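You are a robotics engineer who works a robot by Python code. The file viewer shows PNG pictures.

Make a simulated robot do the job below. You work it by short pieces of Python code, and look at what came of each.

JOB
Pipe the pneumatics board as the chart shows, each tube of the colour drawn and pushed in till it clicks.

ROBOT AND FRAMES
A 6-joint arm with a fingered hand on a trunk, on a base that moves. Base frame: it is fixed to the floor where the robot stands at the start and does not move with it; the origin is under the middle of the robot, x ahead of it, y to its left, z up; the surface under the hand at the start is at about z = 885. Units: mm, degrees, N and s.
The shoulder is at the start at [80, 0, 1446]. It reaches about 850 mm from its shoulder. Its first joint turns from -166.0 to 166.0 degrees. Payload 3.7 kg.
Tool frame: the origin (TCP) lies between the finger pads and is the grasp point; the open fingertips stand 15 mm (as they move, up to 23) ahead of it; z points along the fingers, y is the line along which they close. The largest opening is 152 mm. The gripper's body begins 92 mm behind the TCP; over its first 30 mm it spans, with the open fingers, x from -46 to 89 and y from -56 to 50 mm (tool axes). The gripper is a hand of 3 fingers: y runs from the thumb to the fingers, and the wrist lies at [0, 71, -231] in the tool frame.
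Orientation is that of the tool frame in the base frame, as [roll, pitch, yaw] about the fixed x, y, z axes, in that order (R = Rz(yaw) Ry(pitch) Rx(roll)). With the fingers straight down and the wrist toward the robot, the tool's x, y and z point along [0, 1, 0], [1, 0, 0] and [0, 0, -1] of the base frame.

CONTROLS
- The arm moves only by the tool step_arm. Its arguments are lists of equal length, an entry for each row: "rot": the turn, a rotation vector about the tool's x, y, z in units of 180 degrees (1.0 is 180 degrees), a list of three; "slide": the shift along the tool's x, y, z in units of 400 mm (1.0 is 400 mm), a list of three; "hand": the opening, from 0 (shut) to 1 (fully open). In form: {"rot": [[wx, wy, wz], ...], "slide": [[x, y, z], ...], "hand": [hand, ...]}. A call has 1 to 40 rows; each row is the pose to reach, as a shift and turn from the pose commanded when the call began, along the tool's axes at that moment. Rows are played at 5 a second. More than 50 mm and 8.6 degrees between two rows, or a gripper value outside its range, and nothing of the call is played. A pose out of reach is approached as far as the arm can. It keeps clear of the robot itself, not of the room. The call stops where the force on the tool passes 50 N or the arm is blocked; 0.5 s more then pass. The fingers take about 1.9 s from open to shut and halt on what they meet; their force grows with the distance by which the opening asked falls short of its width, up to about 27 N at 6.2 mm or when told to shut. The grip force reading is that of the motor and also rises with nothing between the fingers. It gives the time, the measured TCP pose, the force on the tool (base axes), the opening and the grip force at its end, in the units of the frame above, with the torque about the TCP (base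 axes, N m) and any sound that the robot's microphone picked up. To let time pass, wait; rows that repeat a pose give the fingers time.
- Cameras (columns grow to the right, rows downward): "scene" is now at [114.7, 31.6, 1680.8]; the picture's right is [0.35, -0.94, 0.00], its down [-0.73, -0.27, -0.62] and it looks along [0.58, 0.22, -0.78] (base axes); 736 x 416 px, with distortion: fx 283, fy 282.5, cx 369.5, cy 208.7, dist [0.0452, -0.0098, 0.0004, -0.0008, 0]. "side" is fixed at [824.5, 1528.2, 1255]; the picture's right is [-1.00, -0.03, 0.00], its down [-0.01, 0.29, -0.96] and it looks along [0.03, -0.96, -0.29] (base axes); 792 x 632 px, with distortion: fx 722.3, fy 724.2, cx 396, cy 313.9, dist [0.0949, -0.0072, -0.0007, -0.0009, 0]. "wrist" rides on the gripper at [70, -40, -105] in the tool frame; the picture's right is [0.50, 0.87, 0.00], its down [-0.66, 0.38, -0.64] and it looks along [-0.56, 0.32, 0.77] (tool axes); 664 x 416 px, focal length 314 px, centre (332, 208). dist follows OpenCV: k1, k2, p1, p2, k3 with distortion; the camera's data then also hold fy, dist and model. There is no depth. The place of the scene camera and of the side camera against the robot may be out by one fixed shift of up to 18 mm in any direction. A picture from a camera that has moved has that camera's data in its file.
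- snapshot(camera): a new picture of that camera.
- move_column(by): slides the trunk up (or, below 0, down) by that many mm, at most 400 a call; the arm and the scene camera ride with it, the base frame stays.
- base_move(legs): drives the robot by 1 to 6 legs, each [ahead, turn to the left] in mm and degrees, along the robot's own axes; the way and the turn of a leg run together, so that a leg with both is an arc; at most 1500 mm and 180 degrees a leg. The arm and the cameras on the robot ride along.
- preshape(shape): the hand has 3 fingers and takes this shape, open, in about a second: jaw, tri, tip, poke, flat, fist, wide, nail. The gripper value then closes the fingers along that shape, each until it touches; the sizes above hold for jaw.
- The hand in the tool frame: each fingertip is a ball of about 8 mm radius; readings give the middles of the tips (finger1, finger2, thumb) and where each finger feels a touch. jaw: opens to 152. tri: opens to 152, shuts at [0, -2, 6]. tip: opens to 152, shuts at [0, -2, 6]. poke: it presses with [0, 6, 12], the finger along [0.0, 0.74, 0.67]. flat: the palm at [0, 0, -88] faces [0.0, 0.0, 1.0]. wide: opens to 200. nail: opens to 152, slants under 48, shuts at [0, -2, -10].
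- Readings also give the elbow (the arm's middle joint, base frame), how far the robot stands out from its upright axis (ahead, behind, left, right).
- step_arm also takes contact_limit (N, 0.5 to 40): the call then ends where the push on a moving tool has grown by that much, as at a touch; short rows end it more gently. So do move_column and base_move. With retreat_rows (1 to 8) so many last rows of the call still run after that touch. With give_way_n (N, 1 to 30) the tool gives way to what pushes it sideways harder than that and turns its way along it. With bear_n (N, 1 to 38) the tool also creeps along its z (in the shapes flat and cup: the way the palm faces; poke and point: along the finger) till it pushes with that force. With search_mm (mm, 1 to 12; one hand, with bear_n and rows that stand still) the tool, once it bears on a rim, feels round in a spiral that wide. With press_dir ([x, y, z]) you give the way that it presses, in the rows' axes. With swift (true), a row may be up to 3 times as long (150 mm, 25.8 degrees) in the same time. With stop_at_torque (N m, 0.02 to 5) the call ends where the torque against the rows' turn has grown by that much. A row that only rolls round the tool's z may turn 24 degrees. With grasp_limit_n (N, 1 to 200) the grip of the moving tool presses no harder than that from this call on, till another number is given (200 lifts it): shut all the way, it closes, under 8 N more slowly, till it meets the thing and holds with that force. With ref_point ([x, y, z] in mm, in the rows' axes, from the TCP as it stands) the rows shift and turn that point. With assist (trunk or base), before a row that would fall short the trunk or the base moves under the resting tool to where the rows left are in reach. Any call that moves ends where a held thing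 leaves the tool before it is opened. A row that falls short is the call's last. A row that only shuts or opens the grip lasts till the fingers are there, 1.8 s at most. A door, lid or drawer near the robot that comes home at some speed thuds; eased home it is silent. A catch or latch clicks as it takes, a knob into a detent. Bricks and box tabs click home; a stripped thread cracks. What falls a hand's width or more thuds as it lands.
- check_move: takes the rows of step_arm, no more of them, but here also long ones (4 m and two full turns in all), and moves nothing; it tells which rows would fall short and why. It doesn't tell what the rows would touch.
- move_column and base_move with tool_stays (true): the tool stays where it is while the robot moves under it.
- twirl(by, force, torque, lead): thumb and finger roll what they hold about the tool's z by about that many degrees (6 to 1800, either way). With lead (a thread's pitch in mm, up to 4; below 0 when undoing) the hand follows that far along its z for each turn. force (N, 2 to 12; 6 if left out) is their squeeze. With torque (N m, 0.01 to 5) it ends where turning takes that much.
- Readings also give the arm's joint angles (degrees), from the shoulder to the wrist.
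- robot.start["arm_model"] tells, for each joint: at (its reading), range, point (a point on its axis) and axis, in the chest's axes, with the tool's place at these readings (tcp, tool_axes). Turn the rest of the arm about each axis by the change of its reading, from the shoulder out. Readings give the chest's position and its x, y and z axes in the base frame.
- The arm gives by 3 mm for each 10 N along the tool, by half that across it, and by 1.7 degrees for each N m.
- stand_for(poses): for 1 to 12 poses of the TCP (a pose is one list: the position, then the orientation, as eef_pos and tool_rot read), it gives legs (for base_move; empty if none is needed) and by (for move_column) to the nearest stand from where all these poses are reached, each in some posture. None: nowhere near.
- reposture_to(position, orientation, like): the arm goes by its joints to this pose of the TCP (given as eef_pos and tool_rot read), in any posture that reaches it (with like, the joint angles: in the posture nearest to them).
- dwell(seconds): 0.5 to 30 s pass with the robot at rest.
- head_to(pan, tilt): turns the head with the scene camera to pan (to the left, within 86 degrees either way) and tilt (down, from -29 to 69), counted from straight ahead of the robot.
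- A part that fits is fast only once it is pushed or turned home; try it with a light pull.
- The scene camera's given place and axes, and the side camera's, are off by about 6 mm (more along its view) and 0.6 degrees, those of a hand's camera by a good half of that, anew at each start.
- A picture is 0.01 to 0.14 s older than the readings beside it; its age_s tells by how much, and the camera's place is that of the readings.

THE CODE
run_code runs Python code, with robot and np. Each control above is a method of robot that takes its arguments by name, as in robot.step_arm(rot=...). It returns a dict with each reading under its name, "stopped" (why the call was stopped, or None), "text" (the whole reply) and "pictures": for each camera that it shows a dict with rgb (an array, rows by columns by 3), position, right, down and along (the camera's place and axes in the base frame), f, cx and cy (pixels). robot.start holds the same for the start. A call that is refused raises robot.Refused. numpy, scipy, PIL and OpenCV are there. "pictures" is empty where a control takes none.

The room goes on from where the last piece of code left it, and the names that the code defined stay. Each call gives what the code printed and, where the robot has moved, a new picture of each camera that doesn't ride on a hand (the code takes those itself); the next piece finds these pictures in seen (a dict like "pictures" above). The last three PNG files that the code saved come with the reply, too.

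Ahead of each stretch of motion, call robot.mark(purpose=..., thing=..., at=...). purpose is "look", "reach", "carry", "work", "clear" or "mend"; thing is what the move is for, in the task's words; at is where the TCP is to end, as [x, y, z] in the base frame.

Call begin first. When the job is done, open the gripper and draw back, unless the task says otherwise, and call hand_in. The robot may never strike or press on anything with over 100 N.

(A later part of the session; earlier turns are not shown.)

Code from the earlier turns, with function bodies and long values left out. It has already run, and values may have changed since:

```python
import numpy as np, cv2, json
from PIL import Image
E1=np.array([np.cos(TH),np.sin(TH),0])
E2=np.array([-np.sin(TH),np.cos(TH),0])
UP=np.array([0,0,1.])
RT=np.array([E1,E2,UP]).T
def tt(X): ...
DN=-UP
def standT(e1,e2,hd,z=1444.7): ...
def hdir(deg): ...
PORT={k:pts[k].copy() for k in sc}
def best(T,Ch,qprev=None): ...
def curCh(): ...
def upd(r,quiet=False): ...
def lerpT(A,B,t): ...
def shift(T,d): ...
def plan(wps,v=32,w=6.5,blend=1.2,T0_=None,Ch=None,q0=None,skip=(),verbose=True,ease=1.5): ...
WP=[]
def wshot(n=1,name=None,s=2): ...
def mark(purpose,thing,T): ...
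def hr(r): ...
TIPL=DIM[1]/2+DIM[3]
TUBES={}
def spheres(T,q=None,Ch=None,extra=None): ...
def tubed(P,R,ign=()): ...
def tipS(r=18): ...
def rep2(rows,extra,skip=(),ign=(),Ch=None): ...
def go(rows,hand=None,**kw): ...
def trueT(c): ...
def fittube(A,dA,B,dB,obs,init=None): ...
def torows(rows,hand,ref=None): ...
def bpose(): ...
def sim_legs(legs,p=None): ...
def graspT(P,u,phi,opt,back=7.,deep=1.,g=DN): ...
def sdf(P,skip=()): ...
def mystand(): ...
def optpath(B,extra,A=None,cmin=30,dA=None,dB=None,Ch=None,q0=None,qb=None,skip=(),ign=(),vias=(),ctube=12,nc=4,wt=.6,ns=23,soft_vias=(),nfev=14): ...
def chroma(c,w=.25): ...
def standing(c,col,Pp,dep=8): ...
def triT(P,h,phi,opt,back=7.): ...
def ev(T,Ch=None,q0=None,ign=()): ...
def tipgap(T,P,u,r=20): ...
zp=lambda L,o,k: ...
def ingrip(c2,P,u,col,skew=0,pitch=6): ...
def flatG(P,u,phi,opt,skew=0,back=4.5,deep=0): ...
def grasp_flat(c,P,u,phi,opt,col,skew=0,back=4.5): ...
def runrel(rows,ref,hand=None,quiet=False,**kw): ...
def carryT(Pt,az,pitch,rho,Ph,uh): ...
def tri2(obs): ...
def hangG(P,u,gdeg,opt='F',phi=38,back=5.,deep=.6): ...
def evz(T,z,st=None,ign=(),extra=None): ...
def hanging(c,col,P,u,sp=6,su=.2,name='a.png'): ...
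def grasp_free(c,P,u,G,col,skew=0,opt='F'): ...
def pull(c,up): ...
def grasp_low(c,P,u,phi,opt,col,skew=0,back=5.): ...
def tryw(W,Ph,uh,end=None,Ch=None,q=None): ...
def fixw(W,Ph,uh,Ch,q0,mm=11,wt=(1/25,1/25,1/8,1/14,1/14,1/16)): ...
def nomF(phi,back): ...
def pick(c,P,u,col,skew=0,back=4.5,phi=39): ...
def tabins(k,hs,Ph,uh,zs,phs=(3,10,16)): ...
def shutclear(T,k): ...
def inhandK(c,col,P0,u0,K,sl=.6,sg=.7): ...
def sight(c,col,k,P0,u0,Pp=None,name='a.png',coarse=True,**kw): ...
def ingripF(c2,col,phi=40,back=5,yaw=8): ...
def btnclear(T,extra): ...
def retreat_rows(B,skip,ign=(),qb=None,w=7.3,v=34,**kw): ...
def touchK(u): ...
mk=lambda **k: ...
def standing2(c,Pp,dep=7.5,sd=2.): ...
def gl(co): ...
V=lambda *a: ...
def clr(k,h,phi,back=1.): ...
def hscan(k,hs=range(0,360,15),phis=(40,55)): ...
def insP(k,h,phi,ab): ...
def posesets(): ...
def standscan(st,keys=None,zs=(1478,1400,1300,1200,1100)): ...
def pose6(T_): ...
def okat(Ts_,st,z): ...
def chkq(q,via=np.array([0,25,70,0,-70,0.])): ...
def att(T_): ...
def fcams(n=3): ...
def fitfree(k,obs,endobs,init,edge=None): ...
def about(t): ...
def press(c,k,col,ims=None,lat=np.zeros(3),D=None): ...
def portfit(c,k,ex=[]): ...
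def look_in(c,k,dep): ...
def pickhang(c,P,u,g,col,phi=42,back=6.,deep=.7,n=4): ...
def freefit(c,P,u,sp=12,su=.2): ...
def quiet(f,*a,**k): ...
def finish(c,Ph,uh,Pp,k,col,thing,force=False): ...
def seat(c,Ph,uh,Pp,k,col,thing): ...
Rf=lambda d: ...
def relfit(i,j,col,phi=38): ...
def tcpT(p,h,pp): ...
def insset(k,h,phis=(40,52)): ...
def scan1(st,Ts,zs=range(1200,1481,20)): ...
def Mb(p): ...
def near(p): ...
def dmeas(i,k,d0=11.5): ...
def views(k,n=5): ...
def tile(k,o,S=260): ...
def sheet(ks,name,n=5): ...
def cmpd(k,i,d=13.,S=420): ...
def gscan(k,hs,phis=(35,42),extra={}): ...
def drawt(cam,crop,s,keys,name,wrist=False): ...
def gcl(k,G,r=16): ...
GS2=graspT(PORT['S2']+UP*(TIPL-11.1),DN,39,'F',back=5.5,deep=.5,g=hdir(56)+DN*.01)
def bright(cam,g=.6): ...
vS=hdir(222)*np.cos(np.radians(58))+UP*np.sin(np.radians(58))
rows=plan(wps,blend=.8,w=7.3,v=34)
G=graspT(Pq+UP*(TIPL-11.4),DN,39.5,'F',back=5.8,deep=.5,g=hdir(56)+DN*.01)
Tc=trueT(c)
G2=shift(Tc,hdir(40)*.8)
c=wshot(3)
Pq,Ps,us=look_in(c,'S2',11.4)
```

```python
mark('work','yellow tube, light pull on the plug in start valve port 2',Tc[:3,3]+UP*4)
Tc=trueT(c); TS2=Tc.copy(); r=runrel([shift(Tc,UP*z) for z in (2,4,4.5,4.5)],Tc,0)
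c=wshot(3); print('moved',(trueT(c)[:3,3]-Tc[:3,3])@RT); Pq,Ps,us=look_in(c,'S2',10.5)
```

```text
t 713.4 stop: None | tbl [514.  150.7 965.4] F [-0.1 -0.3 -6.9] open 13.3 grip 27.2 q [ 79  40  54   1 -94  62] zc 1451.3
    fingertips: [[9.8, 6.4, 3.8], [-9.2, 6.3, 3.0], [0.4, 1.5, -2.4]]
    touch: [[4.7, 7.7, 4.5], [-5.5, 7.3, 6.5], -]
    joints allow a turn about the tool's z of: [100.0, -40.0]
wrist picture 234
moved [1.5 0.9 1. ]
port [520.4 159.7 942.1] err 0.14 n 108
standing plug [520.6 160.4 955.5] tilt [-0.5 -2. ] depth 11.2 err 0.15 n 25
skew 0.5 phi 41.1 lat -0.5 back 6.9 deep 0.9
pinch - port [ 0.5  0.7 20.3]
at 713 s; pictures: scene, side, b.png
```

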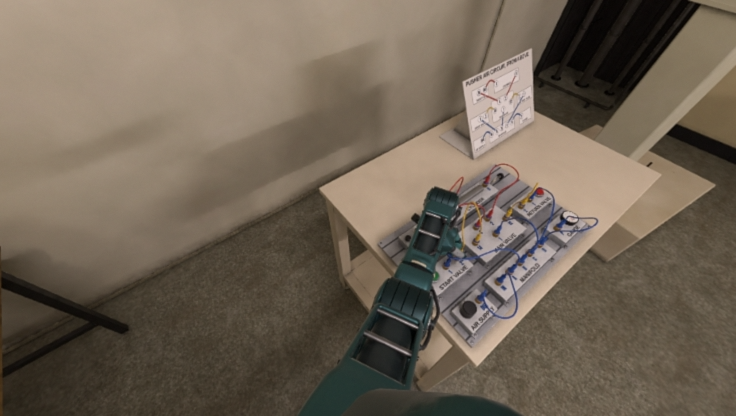

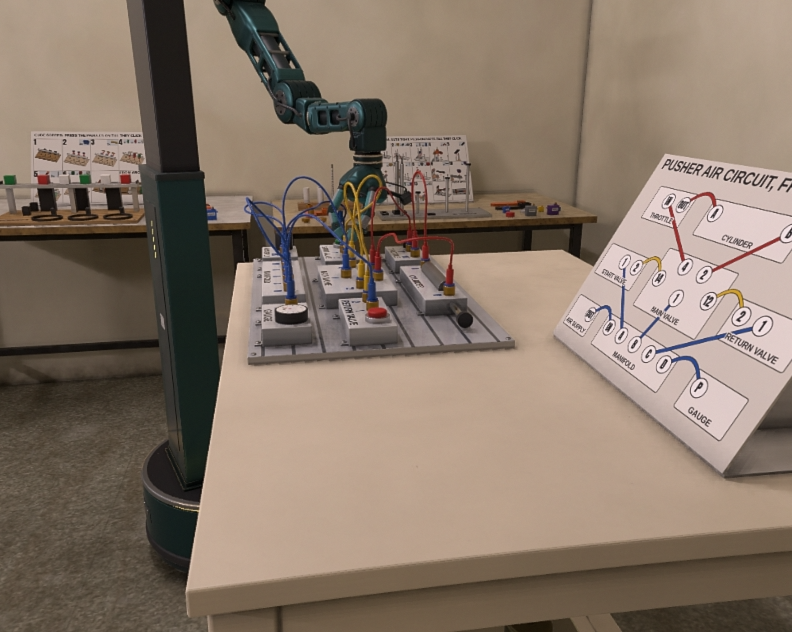

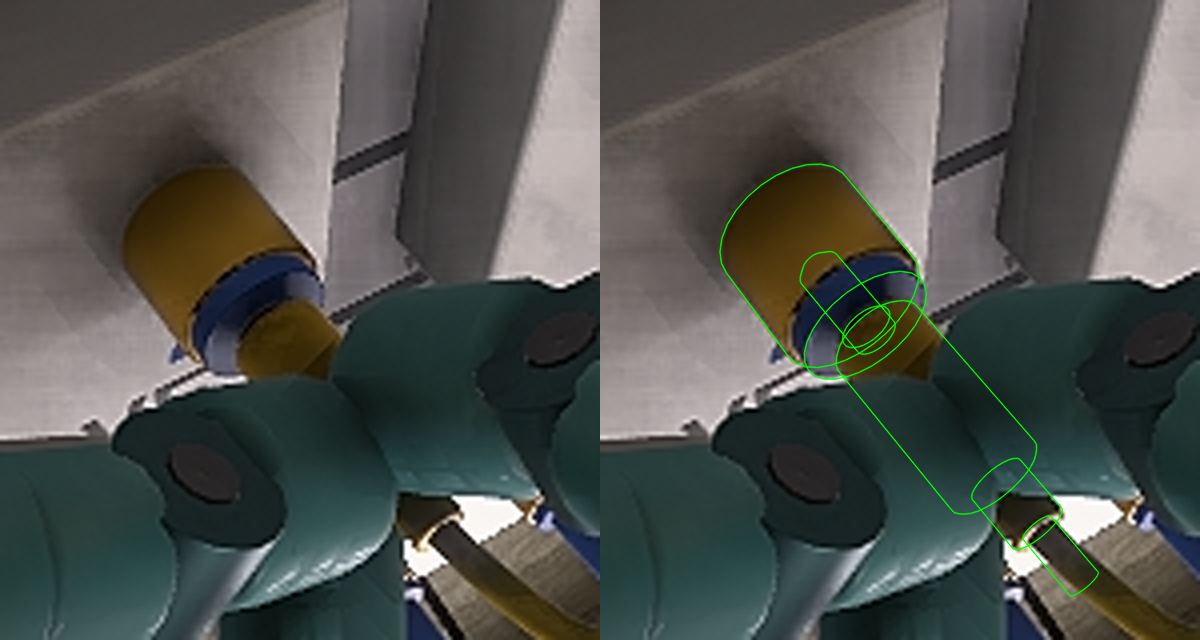

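```python
mark('work','yellow tube, press plug home in start valve port 2',TS2[:3,3]+DN*2)
ref=shift(TS2,UP*4.5); r=runrel([shift(TS2,DN*z) for z in (0,5,9,10)],ref,0)
c=wshot(3); print('moved',(trueT(c)[:3,3]-TS2[:3,3])@RT); Pq,Ps,us=look_in(c,'S2',12.2)
REF=trueT(c) if r['stopped'] else shift(TS2,DN*10)
```

```text
t 714.6 stop: None | tbl [513.9 152.1 962.9] F [ 0.6 -3.4 12.6] open 13.3 grip 27.1 q [ 79  40  52   0 -91  62] zc 1450.5
    fingertips: [[9.8, 6.4, 3.8], [-9.2, 6.3, 3.0], [0.4, 1.5, -2.4]]
    touch: [[5.4, 6.4, 4.8], [-5.6, 6.8, 8.3], -]
    joints allow a turn about the tool's z of: [100.0, -30.0]
wrist picture 235
moved [ 1.4  1.1 -1.6]
port [521.1 159.3 942.3] err 0.14 n 104
standing plug [520.8 160.5 954.4] tilt [ 1.1 -3.9] depth 12.5 err 0.13 n 25
skew 3.4 phi 42.9 lat -0.5 back 5.6 deep 0.8
pinch - port [-0.3  1.4 17.7]
at 715 s; pictures: scene, side, b.png
```

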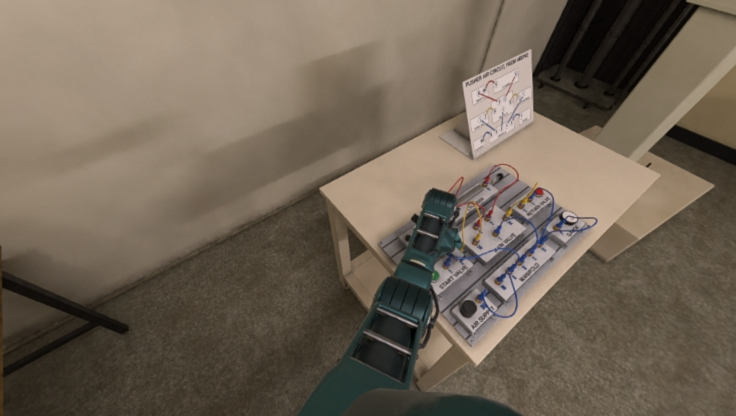

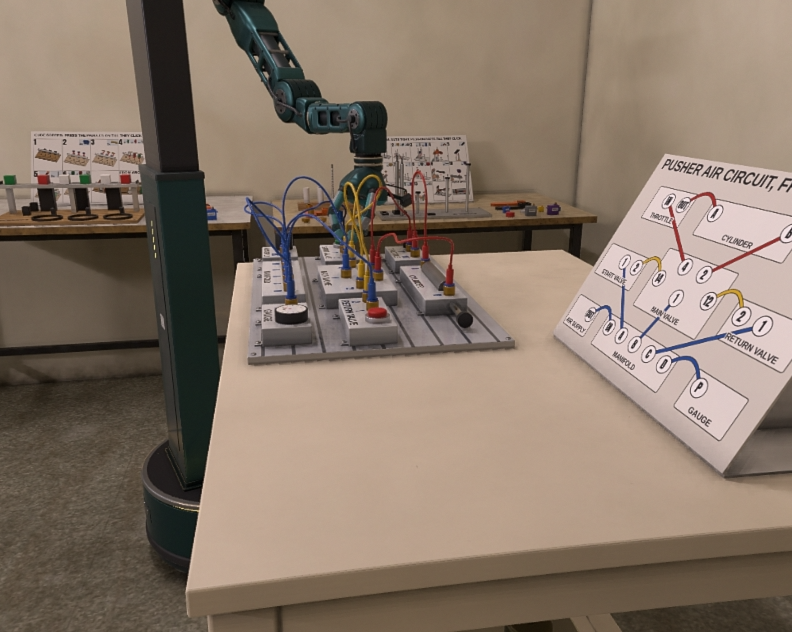

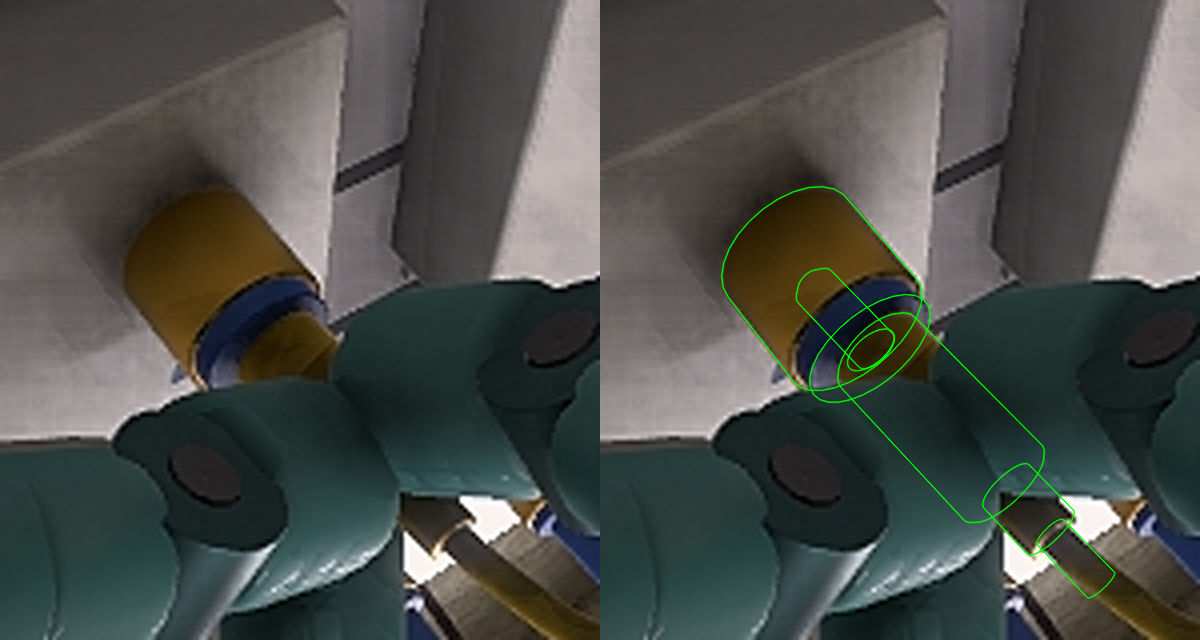

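```python
T=trueT(c); T0u=shift(T,-0.5*E1-0.8*E2+UP*.3)
rows=[T0u,T0u]+[shift(T0u,vS*s) for s in (3,12,28,42,48)]
mark('clear','yellow tube, let go of the plug in start valve port 2',rows[-1][:3,3])
a=runrel(rows[:1]+rows[1:],REF,[0,hr(15),hr(17)]+[hr(18)]*4)
c=wshot(3,'a.png')
for k in ('S2','S1','M14','SUP','IN'):
    print(k); Pq=portfit(c,k); Ps,us=standing2(c,Pq,12,sd=3.)
t=[cmpd(k,i,12.9,520) for k,i in (('S2',231),('S2',len(WP)-1),('S1',len(WP)-1))]; Image.fromarray(np.concatenate(t,1)).save('b.png')
```

```text
t 716.5 stop: None | tbl [ 496.9  134.  1003.8] F [-0.4  1.   0.3] open 20.6 grip 0.0 q [  76   38   65    0 -102   65] zc 1450.7
    fingertips: [[14.2, 9.1, 6.3], [-16.2, 9.2, 5.3], [0.2, -18.9, 6.2]]
    joints allow a turn about the tool's z of: [100.0, -70.0]
wrist picture 236
S2
port [518.8 159.3 942.3] err 0.10 n 89
standing plug [519.2 160.  954.2] tilt [-1.8 -2.5] depth 12.7 err 0.13 n 79
S1
port [518.6 112.5 942.2] err 0.14 n 98
standing plug [516.6 111.3 956.1] tilt [7.4 3.7] depth 10.5 err 0.36 n 23
M14
port [519.3 242.2 942.1] err 0.14 n 80
standing plug [519.4 242.8 953.8] tilt [-0.1 -2.2] depth 13.0 err 0.12 n 71
SUP
port [637.6 108.6 942.6] err 0.20 n 46
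standing plug [637.5 108.9 954.7] tilt [ 0.2 -0.2] depth 12.5 err 0.16 n 40
IN
port [638.6 191.4 942.3] err 0.13 n 52
standing plug [638.6 191.4 954.2] tilt [ 0.2 -0.4] depth 12.7 err 0.09 n 27
at 716 s; pictures: scene, side, a.png, b.png
```

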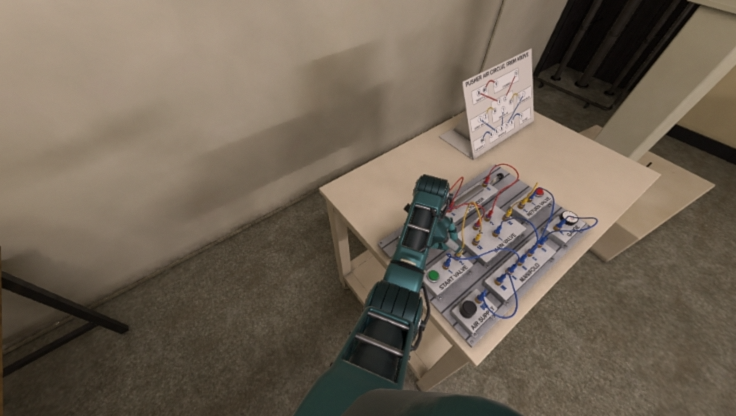

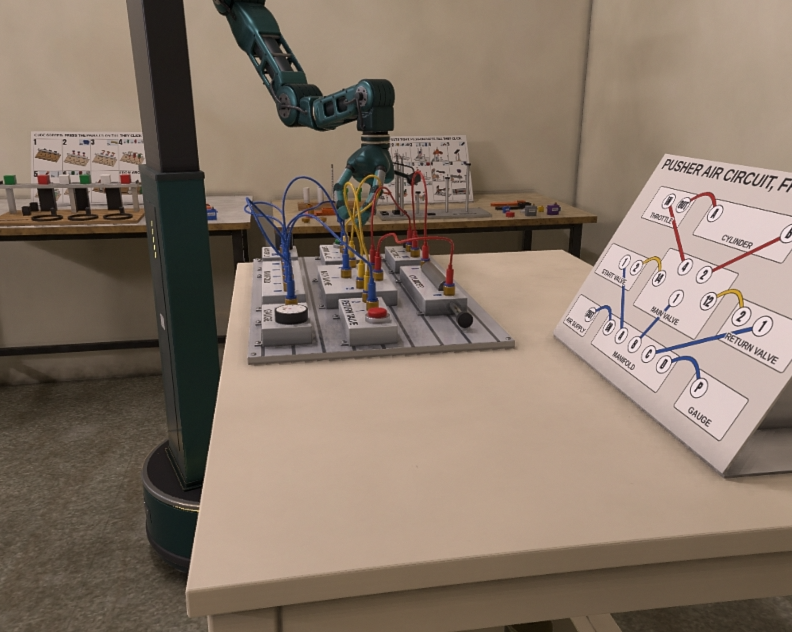

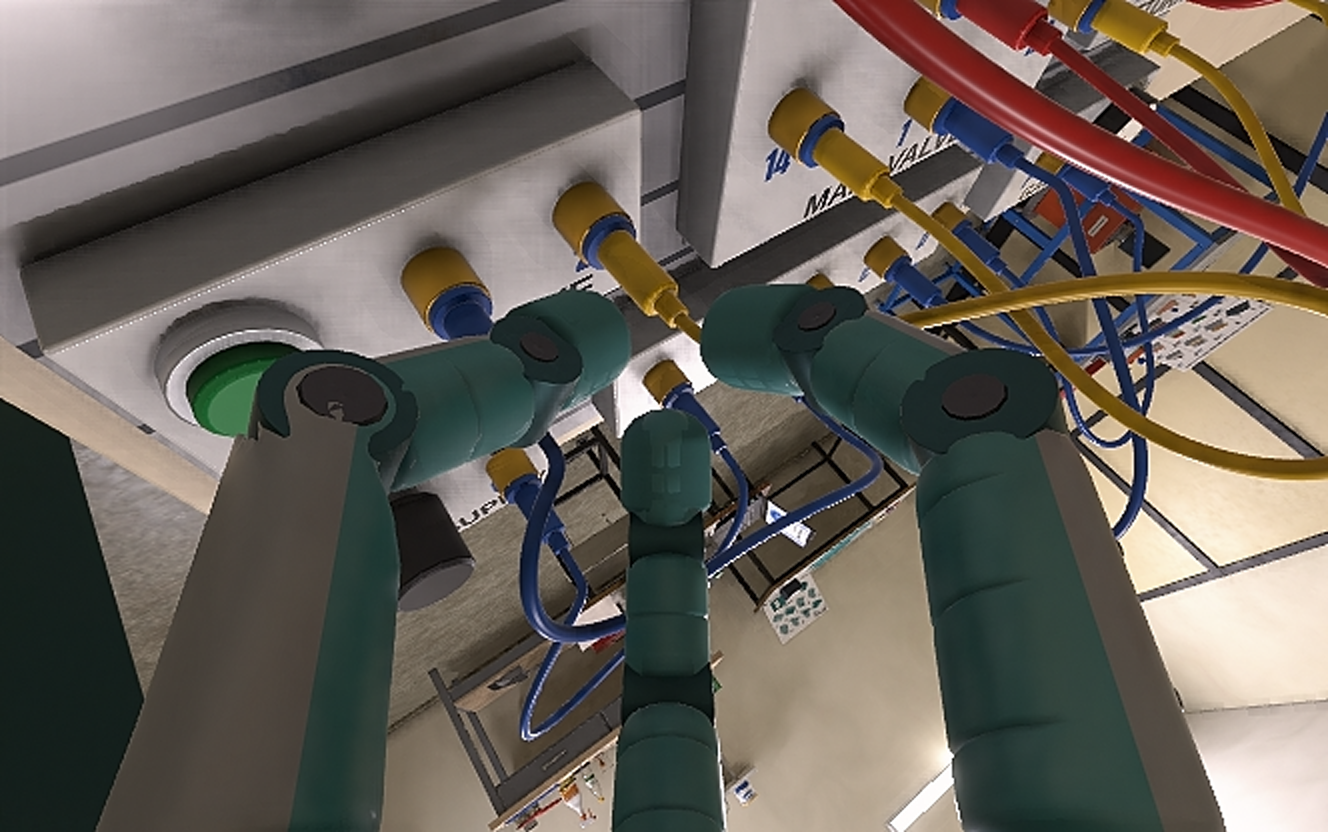

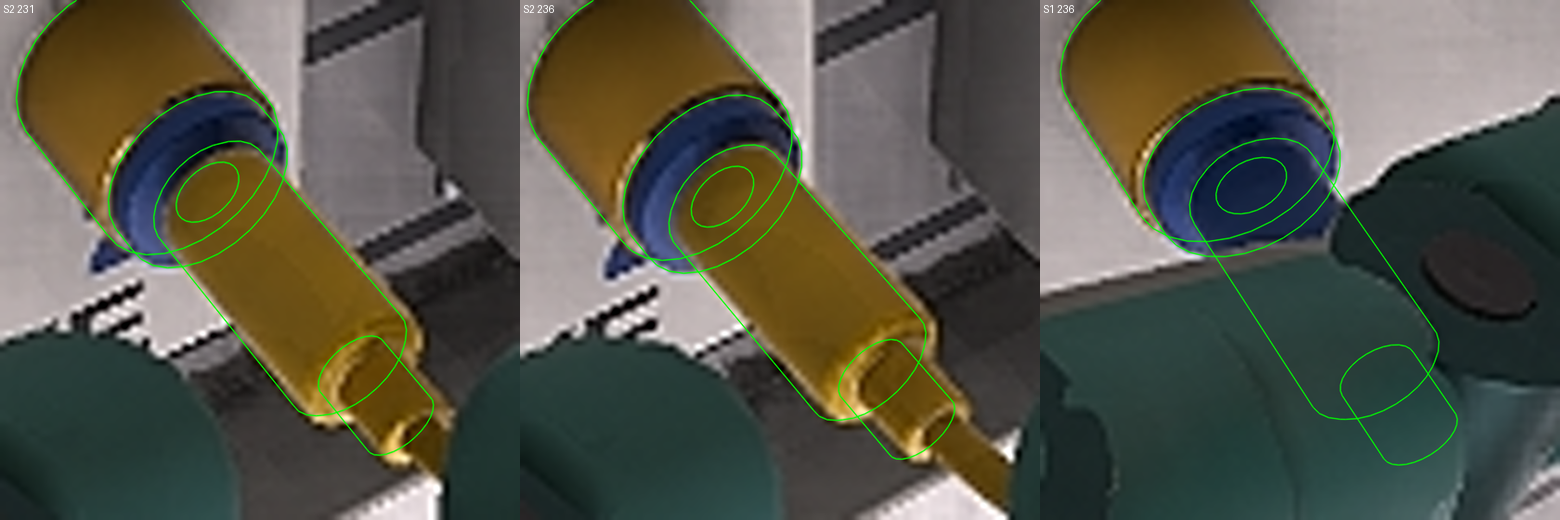

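```python
polyA=zp([(222,325),(260,275),(320,195),(375,130),(403,100),(402,125),(380,185),(350,240)],(395,160),6); polyB=zp([(1047,480),(1038,330),(1035,210),(1052,150),(1072,130),(1100,165),(1113,260),(1113,400),(1112,520)],(240,150),6)
# scene camera pose of that picture equals the present one (base, trunk and head unmoved)
cs=fcams(2); TUBES['r1']=fittube(PORT['TO']+UP*31,UP,PORT['CA']+UP*31,UP,[(cs[0],polyA),(cs[1],polyB)])
for k,hs in (('TI',range(60,165,10)),('TO',range(100,165,5))):
    for phi in (34,41):
        for h in hs:
            G=graspT(PORT[k]+UP*(TIPL-12),DN,phi,'F',back=5.5,deep=.5,g=hdir(h)+DN*.01); a=gcl(k,G); m=[round(best(shift(G,UP*z),curCh())[1]) for z in (-10,35)]
            if a[0]>4 and min([v[0] for v in a[2].values()]+[9])>-5: print(k,phi,h,a,m)
```

```text
tube [[385, 179, 974], [391, 192, 1009], [397, 205, 1044], [399, 223, 1079], [395, 255, 1097], [390, 282, 1078], [390, 289, 1042], [388, 282, 1003]] len 296 cost 16
TI 34 60 (13, 51, {}, 105) [-99, 9]
TI 34 70 (11, 51, {'r3': (14, 5)}, 103) [-99, 21]
TI 34 80 (10, 51, {'r3': (13, 5)}, 103) [14, 16]
TI 34 90 (10, 51, {'r3': (12, 6)}, 103) [22, 12]
TI 34 100 (10, 51, {'r3': (10, 6)}, 97) [20, 10]
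TI 34 110 (12, 51, {'r3': (6, 7)}, 84) [19, 8]
TI 34 120 (14, 51, {'r3': (2, 7)}, 72) [18, 8]
TI 34 130 (17, 51, {'r3': (0, 7)}, 62) [18, 8]
TI 34 140 (20, 51, {'r3': (0, 8)}, 55) [19, 9]
TI 41 60 (12, 46, {}, 105) [-99, 14]
TI 41 70 (10, 46, {}, 102) [10, 22]
TI 41 80 (9, 51, {}, 100) [23, 18]
TI 41 90 (8, 51, {'r3': (14, 5)}, 99) [26, 15]
TI 41 100 (9, 51, {'r3': (13, 6)}, 94) [23, 14]
TI 41 110 (10, 46, {'r3': (12, 6)}, 81) [22, 12]
TI 41 120 (13, 46, {'r3': (8, 7)}, 68) [21, 12]
TI 41 130 (16, 51, {'r3': (5, 7)}, 58) [22, 12]
TI 41 140 (19, 51, {'r3': (3, 7)}, 50) [23, 13]
TI 41 150 (19, 51, {'r3': (1, 8)}, 46) [24, 14]
TO 34 120 (10, 46, {'r3': (-3, 8)}, 83) [-99, 15]
TO 34 125 (14, 46, {'r3': (-4, 9)}, 80) [-99, 15]
TO 41 115 (7, 46, {'r3': (-3, 8)}, 83) [16, 21]
TO 41 120 (10, 46, {'r3': (-1, 8)}, 78) [17, 21]
TO 41 125 (14, 46, {'r3': (0, 8)}, 74) [16, 21]
TO 41 130 (15, 0, {'r3': (1, 9)}, 72) [15, 21]
TO 41 135 (13, 0, {'r3': (-1, 9)}, 70) [12, 22]
TO 41 140 (12, 0, {'r3': (-2, 9)}, 70) [8, 23]
TO 41 145 (10, 0, {'r3': (-3, 9)}, 71) [1, 24]
TO 41 150 (9, 0, {'r3': (-3, 9), 'y2': (13, 29)}, 73) [-99, 20]
TO 41 155 (8, 0, {'r3': (-2, 9), 'y2': (6, 29)}, 68) [-99, 14]
at 716 s; pictures: none, as the robot has not moved
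```

```python
def gT(k,h,phi=40,dep=12): return graspT(PORT[k]+UP*(TIPL-dep),DN,phi,'F',back=5.5,deep=.5,g=hdir(h)+DN*.01)
for k,hs in (('TO',(335,345,355,5,12)),('TI',(355,5,15,25,40))):
    print(k,[(h,gcl(k,gT(k,h))) for h in hs])
p0=bpose(); p0[2]%=360; print(p0)
for leg in ([200,-25],[260,-35],[320,-42],[380,-45],[440,-45],[500,-42]):
    p=sim_legs([leg],p0)[-1]; out=[]
    for z in (1450,1400,1350):
        Ch=standT(*p,z)
        out.append((z,[[min(round(best(shift(gT(k,h),UP*dz),Ch)[1]) for dz in (-10,30)) for h in hs] for k,hs in (('TO',(345,355,5)),('TI',(5,20)))]))
    print(leg,p.round(),out)
```

```text
TO [(335, (19, 5, {'r1': (13, 0)}, 160)), (345, (15, 5, {'r1': (14, 0)}, 155)), (355, (11, 5, {'r3': (13, 5)}, 150)), (5, (8, 5, {'r3': (10, 6)}, 145)), (12, (7, 5, {'r3': (6, 6)}, 142))]
TI [(355, (9, 0, {'r1': (11, 1)}, 131)), (5, (12, 0, {}, 126)), (15, (16, 0, {}, 121)), (25, (20, 51, {}, 116)), (40, (19, 51, {}, 110))]
[ 781.1 -347.6  197.1]
[200, -25] [ 583. -364.  172.] [(1450, [[-99, -99, -99], [19, 13]]), (1400, [[-99, -99, -99], [9, 4]]), (1350, [[-99, -99, 12], [0, -5]])]
[260, -35] [ 525. -346.  162.] [(1450, [[-99, 8, 18], [9, 6]]), (1400, [[15, 12, 8], [0, -4]]), (1350, [[8, 3, 0], [-9, -13]])]
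[320, -42] [ 469. -326.  155.] [(1450, [[17, 13, 10], [4, 1]]), (1400, [[7, 4, 1], [-6, -9]]), (1350, [[-2, -5, -8], [-15, -18]])]
[380, -45] [ 412. -313.  152.] [(1450, [[12, 9, 6], [1, -2]]), (1400, [[2, -1, -3], [-9, -12]]), (1350, [[-7, -9, -12], [-18, -21]])]
[440, -45] [ 354. -307.  152.] [(1450, [[10, 7, 5], [0, -2]]), (1400, [[1, -2, -4], [-10, -13]]), (1350, [[-8, -11, -13], [-20, -22]])]
[500, -42] [ 293. -314.  155.] [(1450, [[13, 9, 7], [1, -1]]), (1400, [[3, 0, -3], [-9, -11]]), (1350, [[-6, -9, -11], [-18, -21]])]
at 716 s; pictures: none, as the robot has not moved
```

```python
GO=gT('TO',2,40)
for az,el in ((182,70),(182,50),(170,50),(195,50),(182,35)):
    v=hdir(az)*np.cos(np.radians(el))+UP*np.sin(np.radians(el)); print(az,el,[(lambda a:'%d|%s'%(a[0],','.join('%s:%d'%(n,x[0]) for n,x in a[2].items())))(gcl('TO',shift(GO,v*s),18)) for s in (10,20,35,50,70)])
vO=hdir(182)*np.cos(np.radians(45))+UP*np.sin(np.radians(45))
leg=[[275.,-37.]]; path=sim_legs(leg,p0); M=Mb(path[-1]); Ch2=M@curCh(); HO=shift(GO,vO*65); H1=np.linalg.inv(M)@HO
print(path[-1],tt(H1[:3,3]),best(H1,curCh()),[round(best(shift(GO,UP*z),Ch2)[1]) for z in (0,-10)],[round(best(shift(gT('TI',8),vO*s),Ch2)[1]) for s in (0,25,45)])
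qb,mb=best(H1,curCh())
for p in path[::3]:
    T_=Mb(p)@H1; P_,R_=spheres(T_,qb,Mb(p)@curCh(),tipS(20)); print(tt(T_[:3,3]).round(),round((sdf(P_)-R_).min()),round(tubed(P_,R_).min()),end=' | ')
wps=optpath(H1,tipS(20),dA=vS,qb=qb,cmin=35,ctube=28,wt=2.5,nc=4,nfev=25,soft_vias=[(.4,V(440,50,1040))])
rows=plan(wps,blend=.8,w=7.3,v=34); rep2(rows,tipS(20),(),()); print(robot.check_move(**torows(rows[:40],0))['text'][:150])
```

```text
182 70 ['15|r1:8,r3:14', '24|r1:5', '33|r1:8', '45|r1:14', '62|']
182 50 ['15|r1:11', '23|r1:10', '34|', '45|', '62|']
170 50 ['16|r1:11', '24|r1:12', '38|', '49|', '66|']
195 50 ['14|r1:10,r3:14', '22|r1:9', '30|', '41|', '58|']
182 35 ['15|r1:13', '22|', '35|', '46|', '63|']
[ 510.9 -341.   160.1] [ 323.2  -45.2 1009.1] (array([ 47.8,  44.1,  53.8,   0. , -97.9, 110.4]), np.float64(17.122227270543533)) [24, 27] [13, 10, 8]
[ 320.  -34. 1009.] 101 149 | [ 312.   -1. 1009.] 91 123 | [ 308.   32. 1009.] 91 100 | [ 307.   66. 1009.] 78 79 | [ 309.   99. 1009.] 65 65 | [ 315.  133. 1009.] 54 53 | [ 324.  165. 1009.] 50 45 | rows 10 min margin 7@3 min clear 35@0 max dq 7 max step [37.4  3.4] end q [ 48  44  54   0 -98 110]
 path [[495, 133, 1009], [483, 124, 1031], [457, 104, 1045], [431, 82, 1045], [408, 58, 1039], [386, 33, 1032], [365, 7, 1024], [342, -21, 1016], [326, -41, 1010], [323, -45, 1009]]
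 clear [24, 46, 72, 71, 74, 83, 94, 101, 104, 106]
 tubes [16, 25, 29, 35, 51, 73, 99, 130, 153, 158]
every row is in reach
fingertips at the last pose, as now bent (base frame): [[809.0, -101.0, 1010.0], [833.0, -120.0, 1010.0], [808.0, -126.0, 993.0]
at 716 s; pictures: scene, side
```

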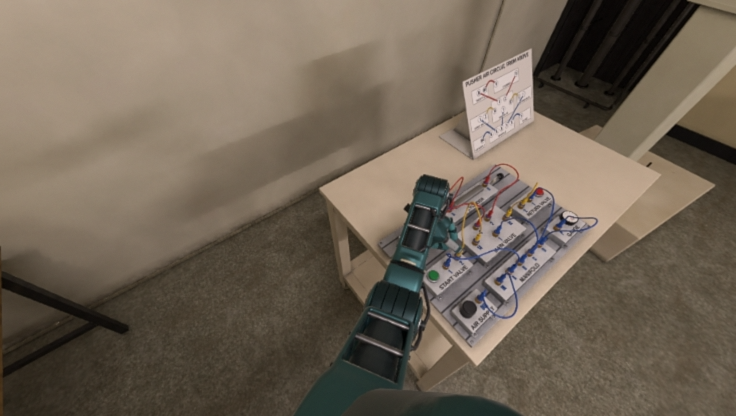

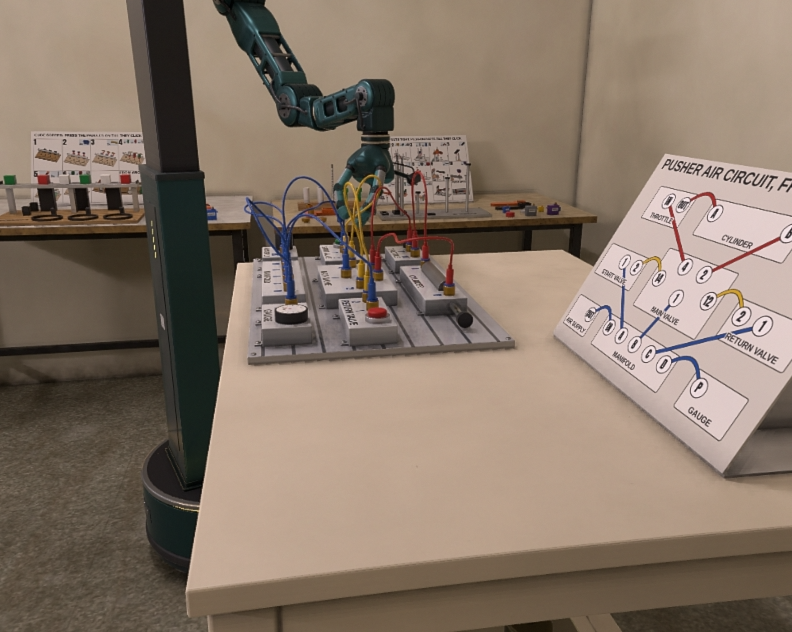

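```python
mark('reach','red tube, plug in throttle OUT stands 1 mm proud',HO[:3,3])
r=go(rows,hr(18)); c1=wshot(3,'c.png')
if r is not None and not r['stopped']:
    r=upd(robot.base_move(legs=leg)); print(bpose())
    c=wshot(4,'a.png')
    for k in ('TO','TI','S1','S2'):
        print(k); Pq=portfit(c,k); Ps,us=standing2(c,Pq,12.2,sd=3.)
    t=[cmpd(k,len(WP)-1,12.9,420) for k in ('TO','TI','S1','S2')]; Image.fromarray(np.concatenate(t,1)).save('b.png')
```

```text
t 718.8 stop: None | tbl [ 322.8  -47.3 1009.7] F [ 0.1  0.1 -0.4] open 20.7 grip 0.0 q [ 48  44  54   0 -98 110] zc 1450.7
    fingertips: [[14.2, 9.1, 6.3], [-16.2, 9.2, 5.3], [0.2, -18.9, 6.2]]
    joints allow a turn about the tool's z of: [60.0, -30.0]
wrist picture 237
t 721.4 stop: None | tbl [ 330.3  173.1 1008.8] F [-0.2 -0.1  0. ] open 20.7 grip 0.0 q [ 48  44  54   0 -98 110] zc 1450.6
    fingertips: [[14.2, 9.1, 6.3], [-16.2, 9.2, 5.3], [0.2, -18.9, 6.2]]
[ 515.1 -342.9  160.2]
wrist picture 238
TO
port [382.7 178.6 941.9] err 0.20 n 86
standing plug [383.8 178.8 953.9] tilt [-3.6 -0.3] depth 12.6 err 0.14 n 70
TI
port [382.2 127.  942.7] err nan n 0
standing plug [383.  128.  954.3] tilt [-2.4 -2.8] depth 13.0 err 0.36 n 29
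S1
port [520.3 112.7 942.7] err nan n 0
standing plug [520.  112.1 955.1] tilt [1.1 2.4] depth 12.2 err 0.35 n 3
S2
port [515.  160.1 942.8] err 0.11 n 34
standing plug [514.9 160.3 954.4] tilt [ 0.3 -0.7] depth 13.1 err 0.25 n 4
at 721 s; pictures: scene, side, c.png, a.png, b.png
```

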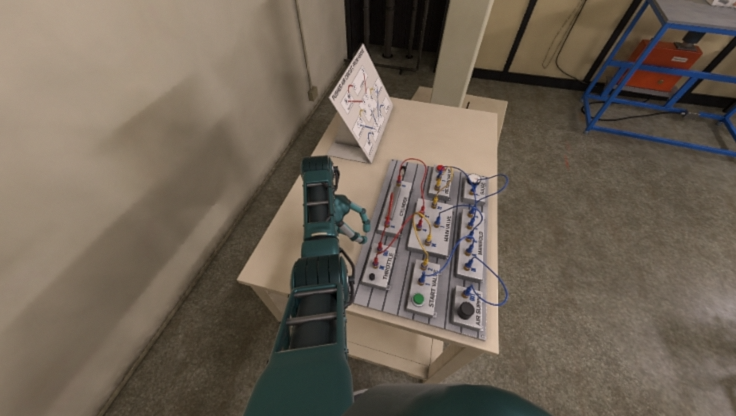

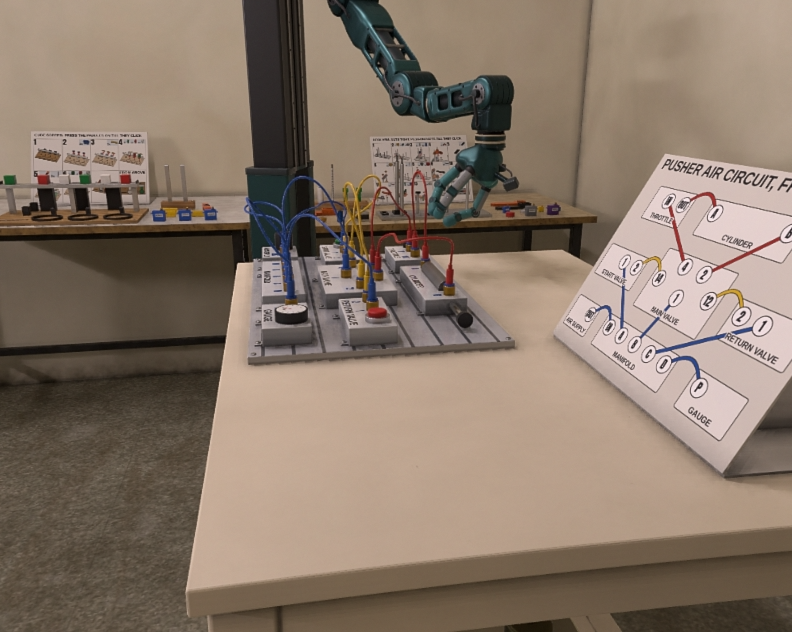

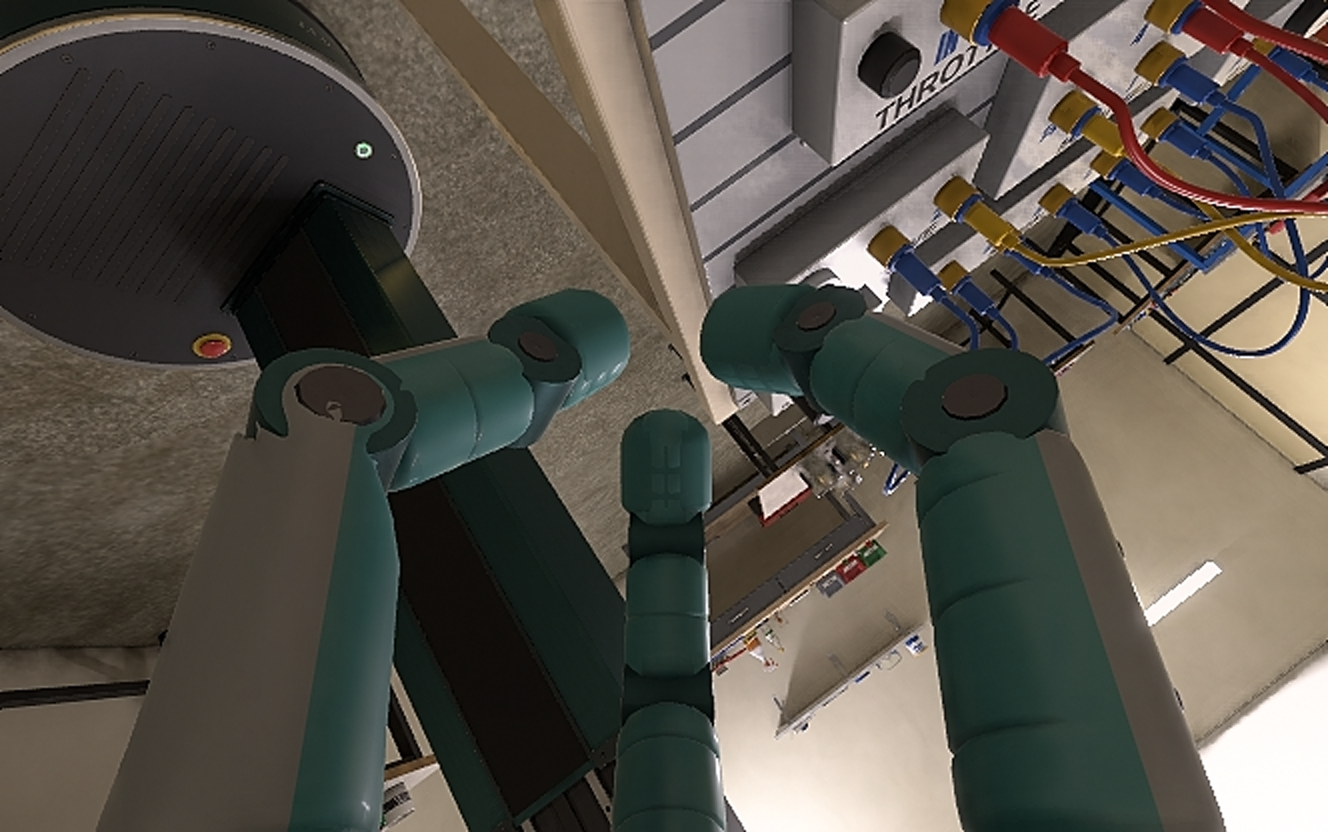

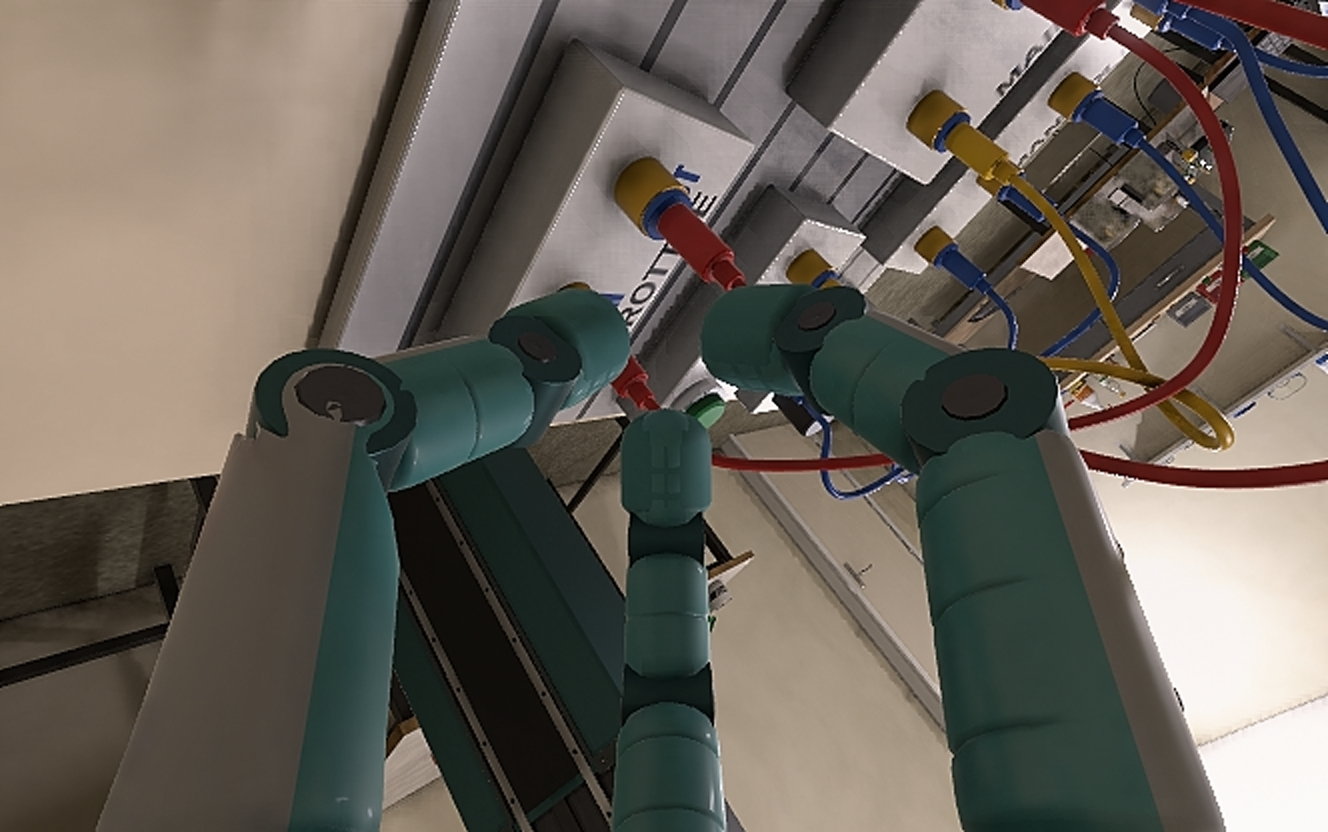

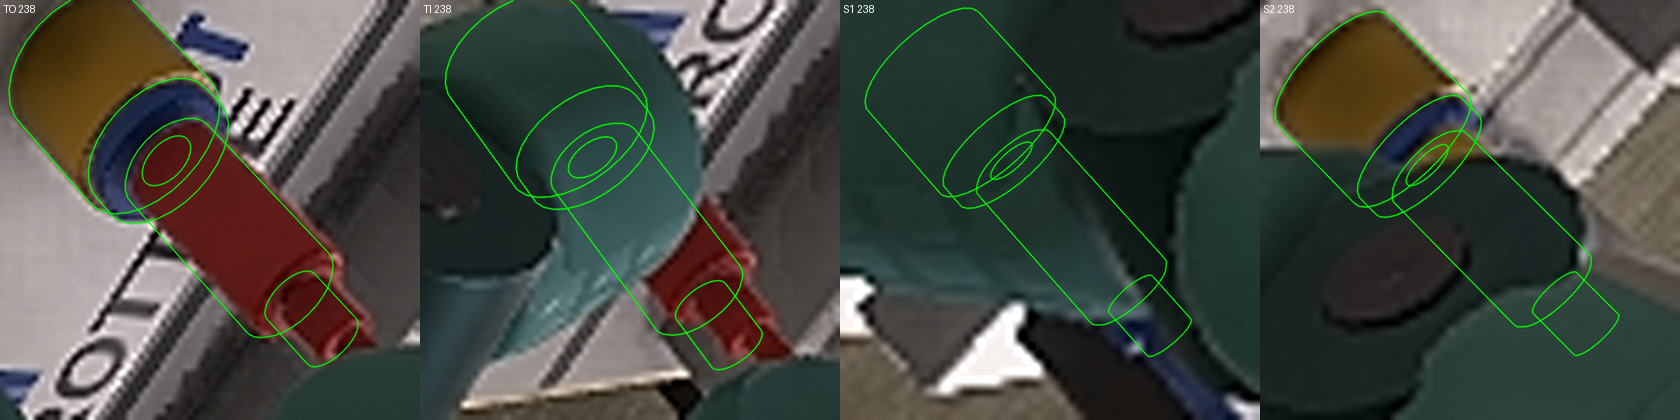

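```python
for k in ('TI','S1','S2','M14','IN','M4'):
    print(k); Pq=portfit(c1,k); Ps,us=standing2(c1,Pq,12.2,sd=3.)
t=[cmpd(k,237,12.9,520) for k in ('TI','S1','S2')]; Image.fromarray(np.concatenate(t,1)).save('a.png')
Pq=portfit(c,'TO'); Ps,us=standing2(c,Pq,12.2,sd=3.)
Tc=trueT(c); Pn=(Ps+np.r_[PORT['TO'][:2],Ps[2]])/2; G=graspT(Pn,DN,40.5,'F',back=5.5,deep=.5,g=hdir(2)+DN*.01); print(tt(Pn),ev(G))
mark('reach','red tube, plug in throttle OUT',G[:3,3])
r=runrel([lerpT(Tc,G,t) for t in (.12,.4,.7,.92,1)],Tc,[hr(19)]*5)
c=wshot(3); Pq,Ps,us=look_in(c,'TO',12.2)
```

```text
TI
port [385.4 129.9 942.6] err 0.11 n 40
standing plug [386.3 130.3 955.3] tilt [-2.6 -1.7] depth 12.0 err 0.11 n 67
S1
port [520.7 114.  942.5] err 0.09 n 47
standing plug [521.1 113.8 954.3] tilt [-1.   0.4] depth 12.9 err 0.13 n 43
S2
port [520.9 161.2 942.7] err 0.15 n 61
standing plug [520.8 161.5 955.2] tilt [ 0.3 -1.1] depth 12.1 err 0.14 n 45
M14
port [522.  244.9 942.3] err 0.19 n 61
standing plug [521.8 245.2 954.7] tilt [ 0.6 -1. ] depth 12.3 err 0.16 n 36
IN
port [641.1 193.5 942.6] err 0.23 n 45
standing plug [641.2 193.3 955.3] tilt [0.1 0.3] depth 12.0 err 0.11 n 29
M4
port [486.5 291.7 942.6] err 0.17 n 36
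standing plug [486.9 292.  954.9] tilt [-1.4 -1.3] depth 12.3 err 0.17 n 44
port [382.7 178.6 941.9] err 0.20 n 86
standing plug [383.8 178.8 953.9] tilt [-3.6 -0.3] depth 12.6 err 0.14 n 70
[384.5 178.7 953.9] ('m25 c29 t11', [52, 42, 47, 0, -89, 106])
t 722.8 stop: None | tbl [376.4 179.3 962.6] F [-0.7 -0.1 -0.3] open 22.9 grip 0.2 q [ 52  42  47  -1 -90 106] zc 1451.2
    fingertips: [[16.4, 9.1, 6.0], [-17.1, 9.2, 6.1], [-0.4, -19.2, 6.5]]
    joints allow a turn about the tool's z of: [60.0, -20.0]
wrist picture 239
port [384.2 179.7 941.9] err 0.15 n 70
standing plug [385.1 179.9 954.2] tilt [-3.3  0.1] depth 12.3 err 0.15 n 81
skew -0.2 phi 44.0 lat -0.0 back 6.1 deep 2.1
pinch - port [ 2.6  0.4 18.2]
at 723 s; pictures: scene, side, a.png, b.png
```

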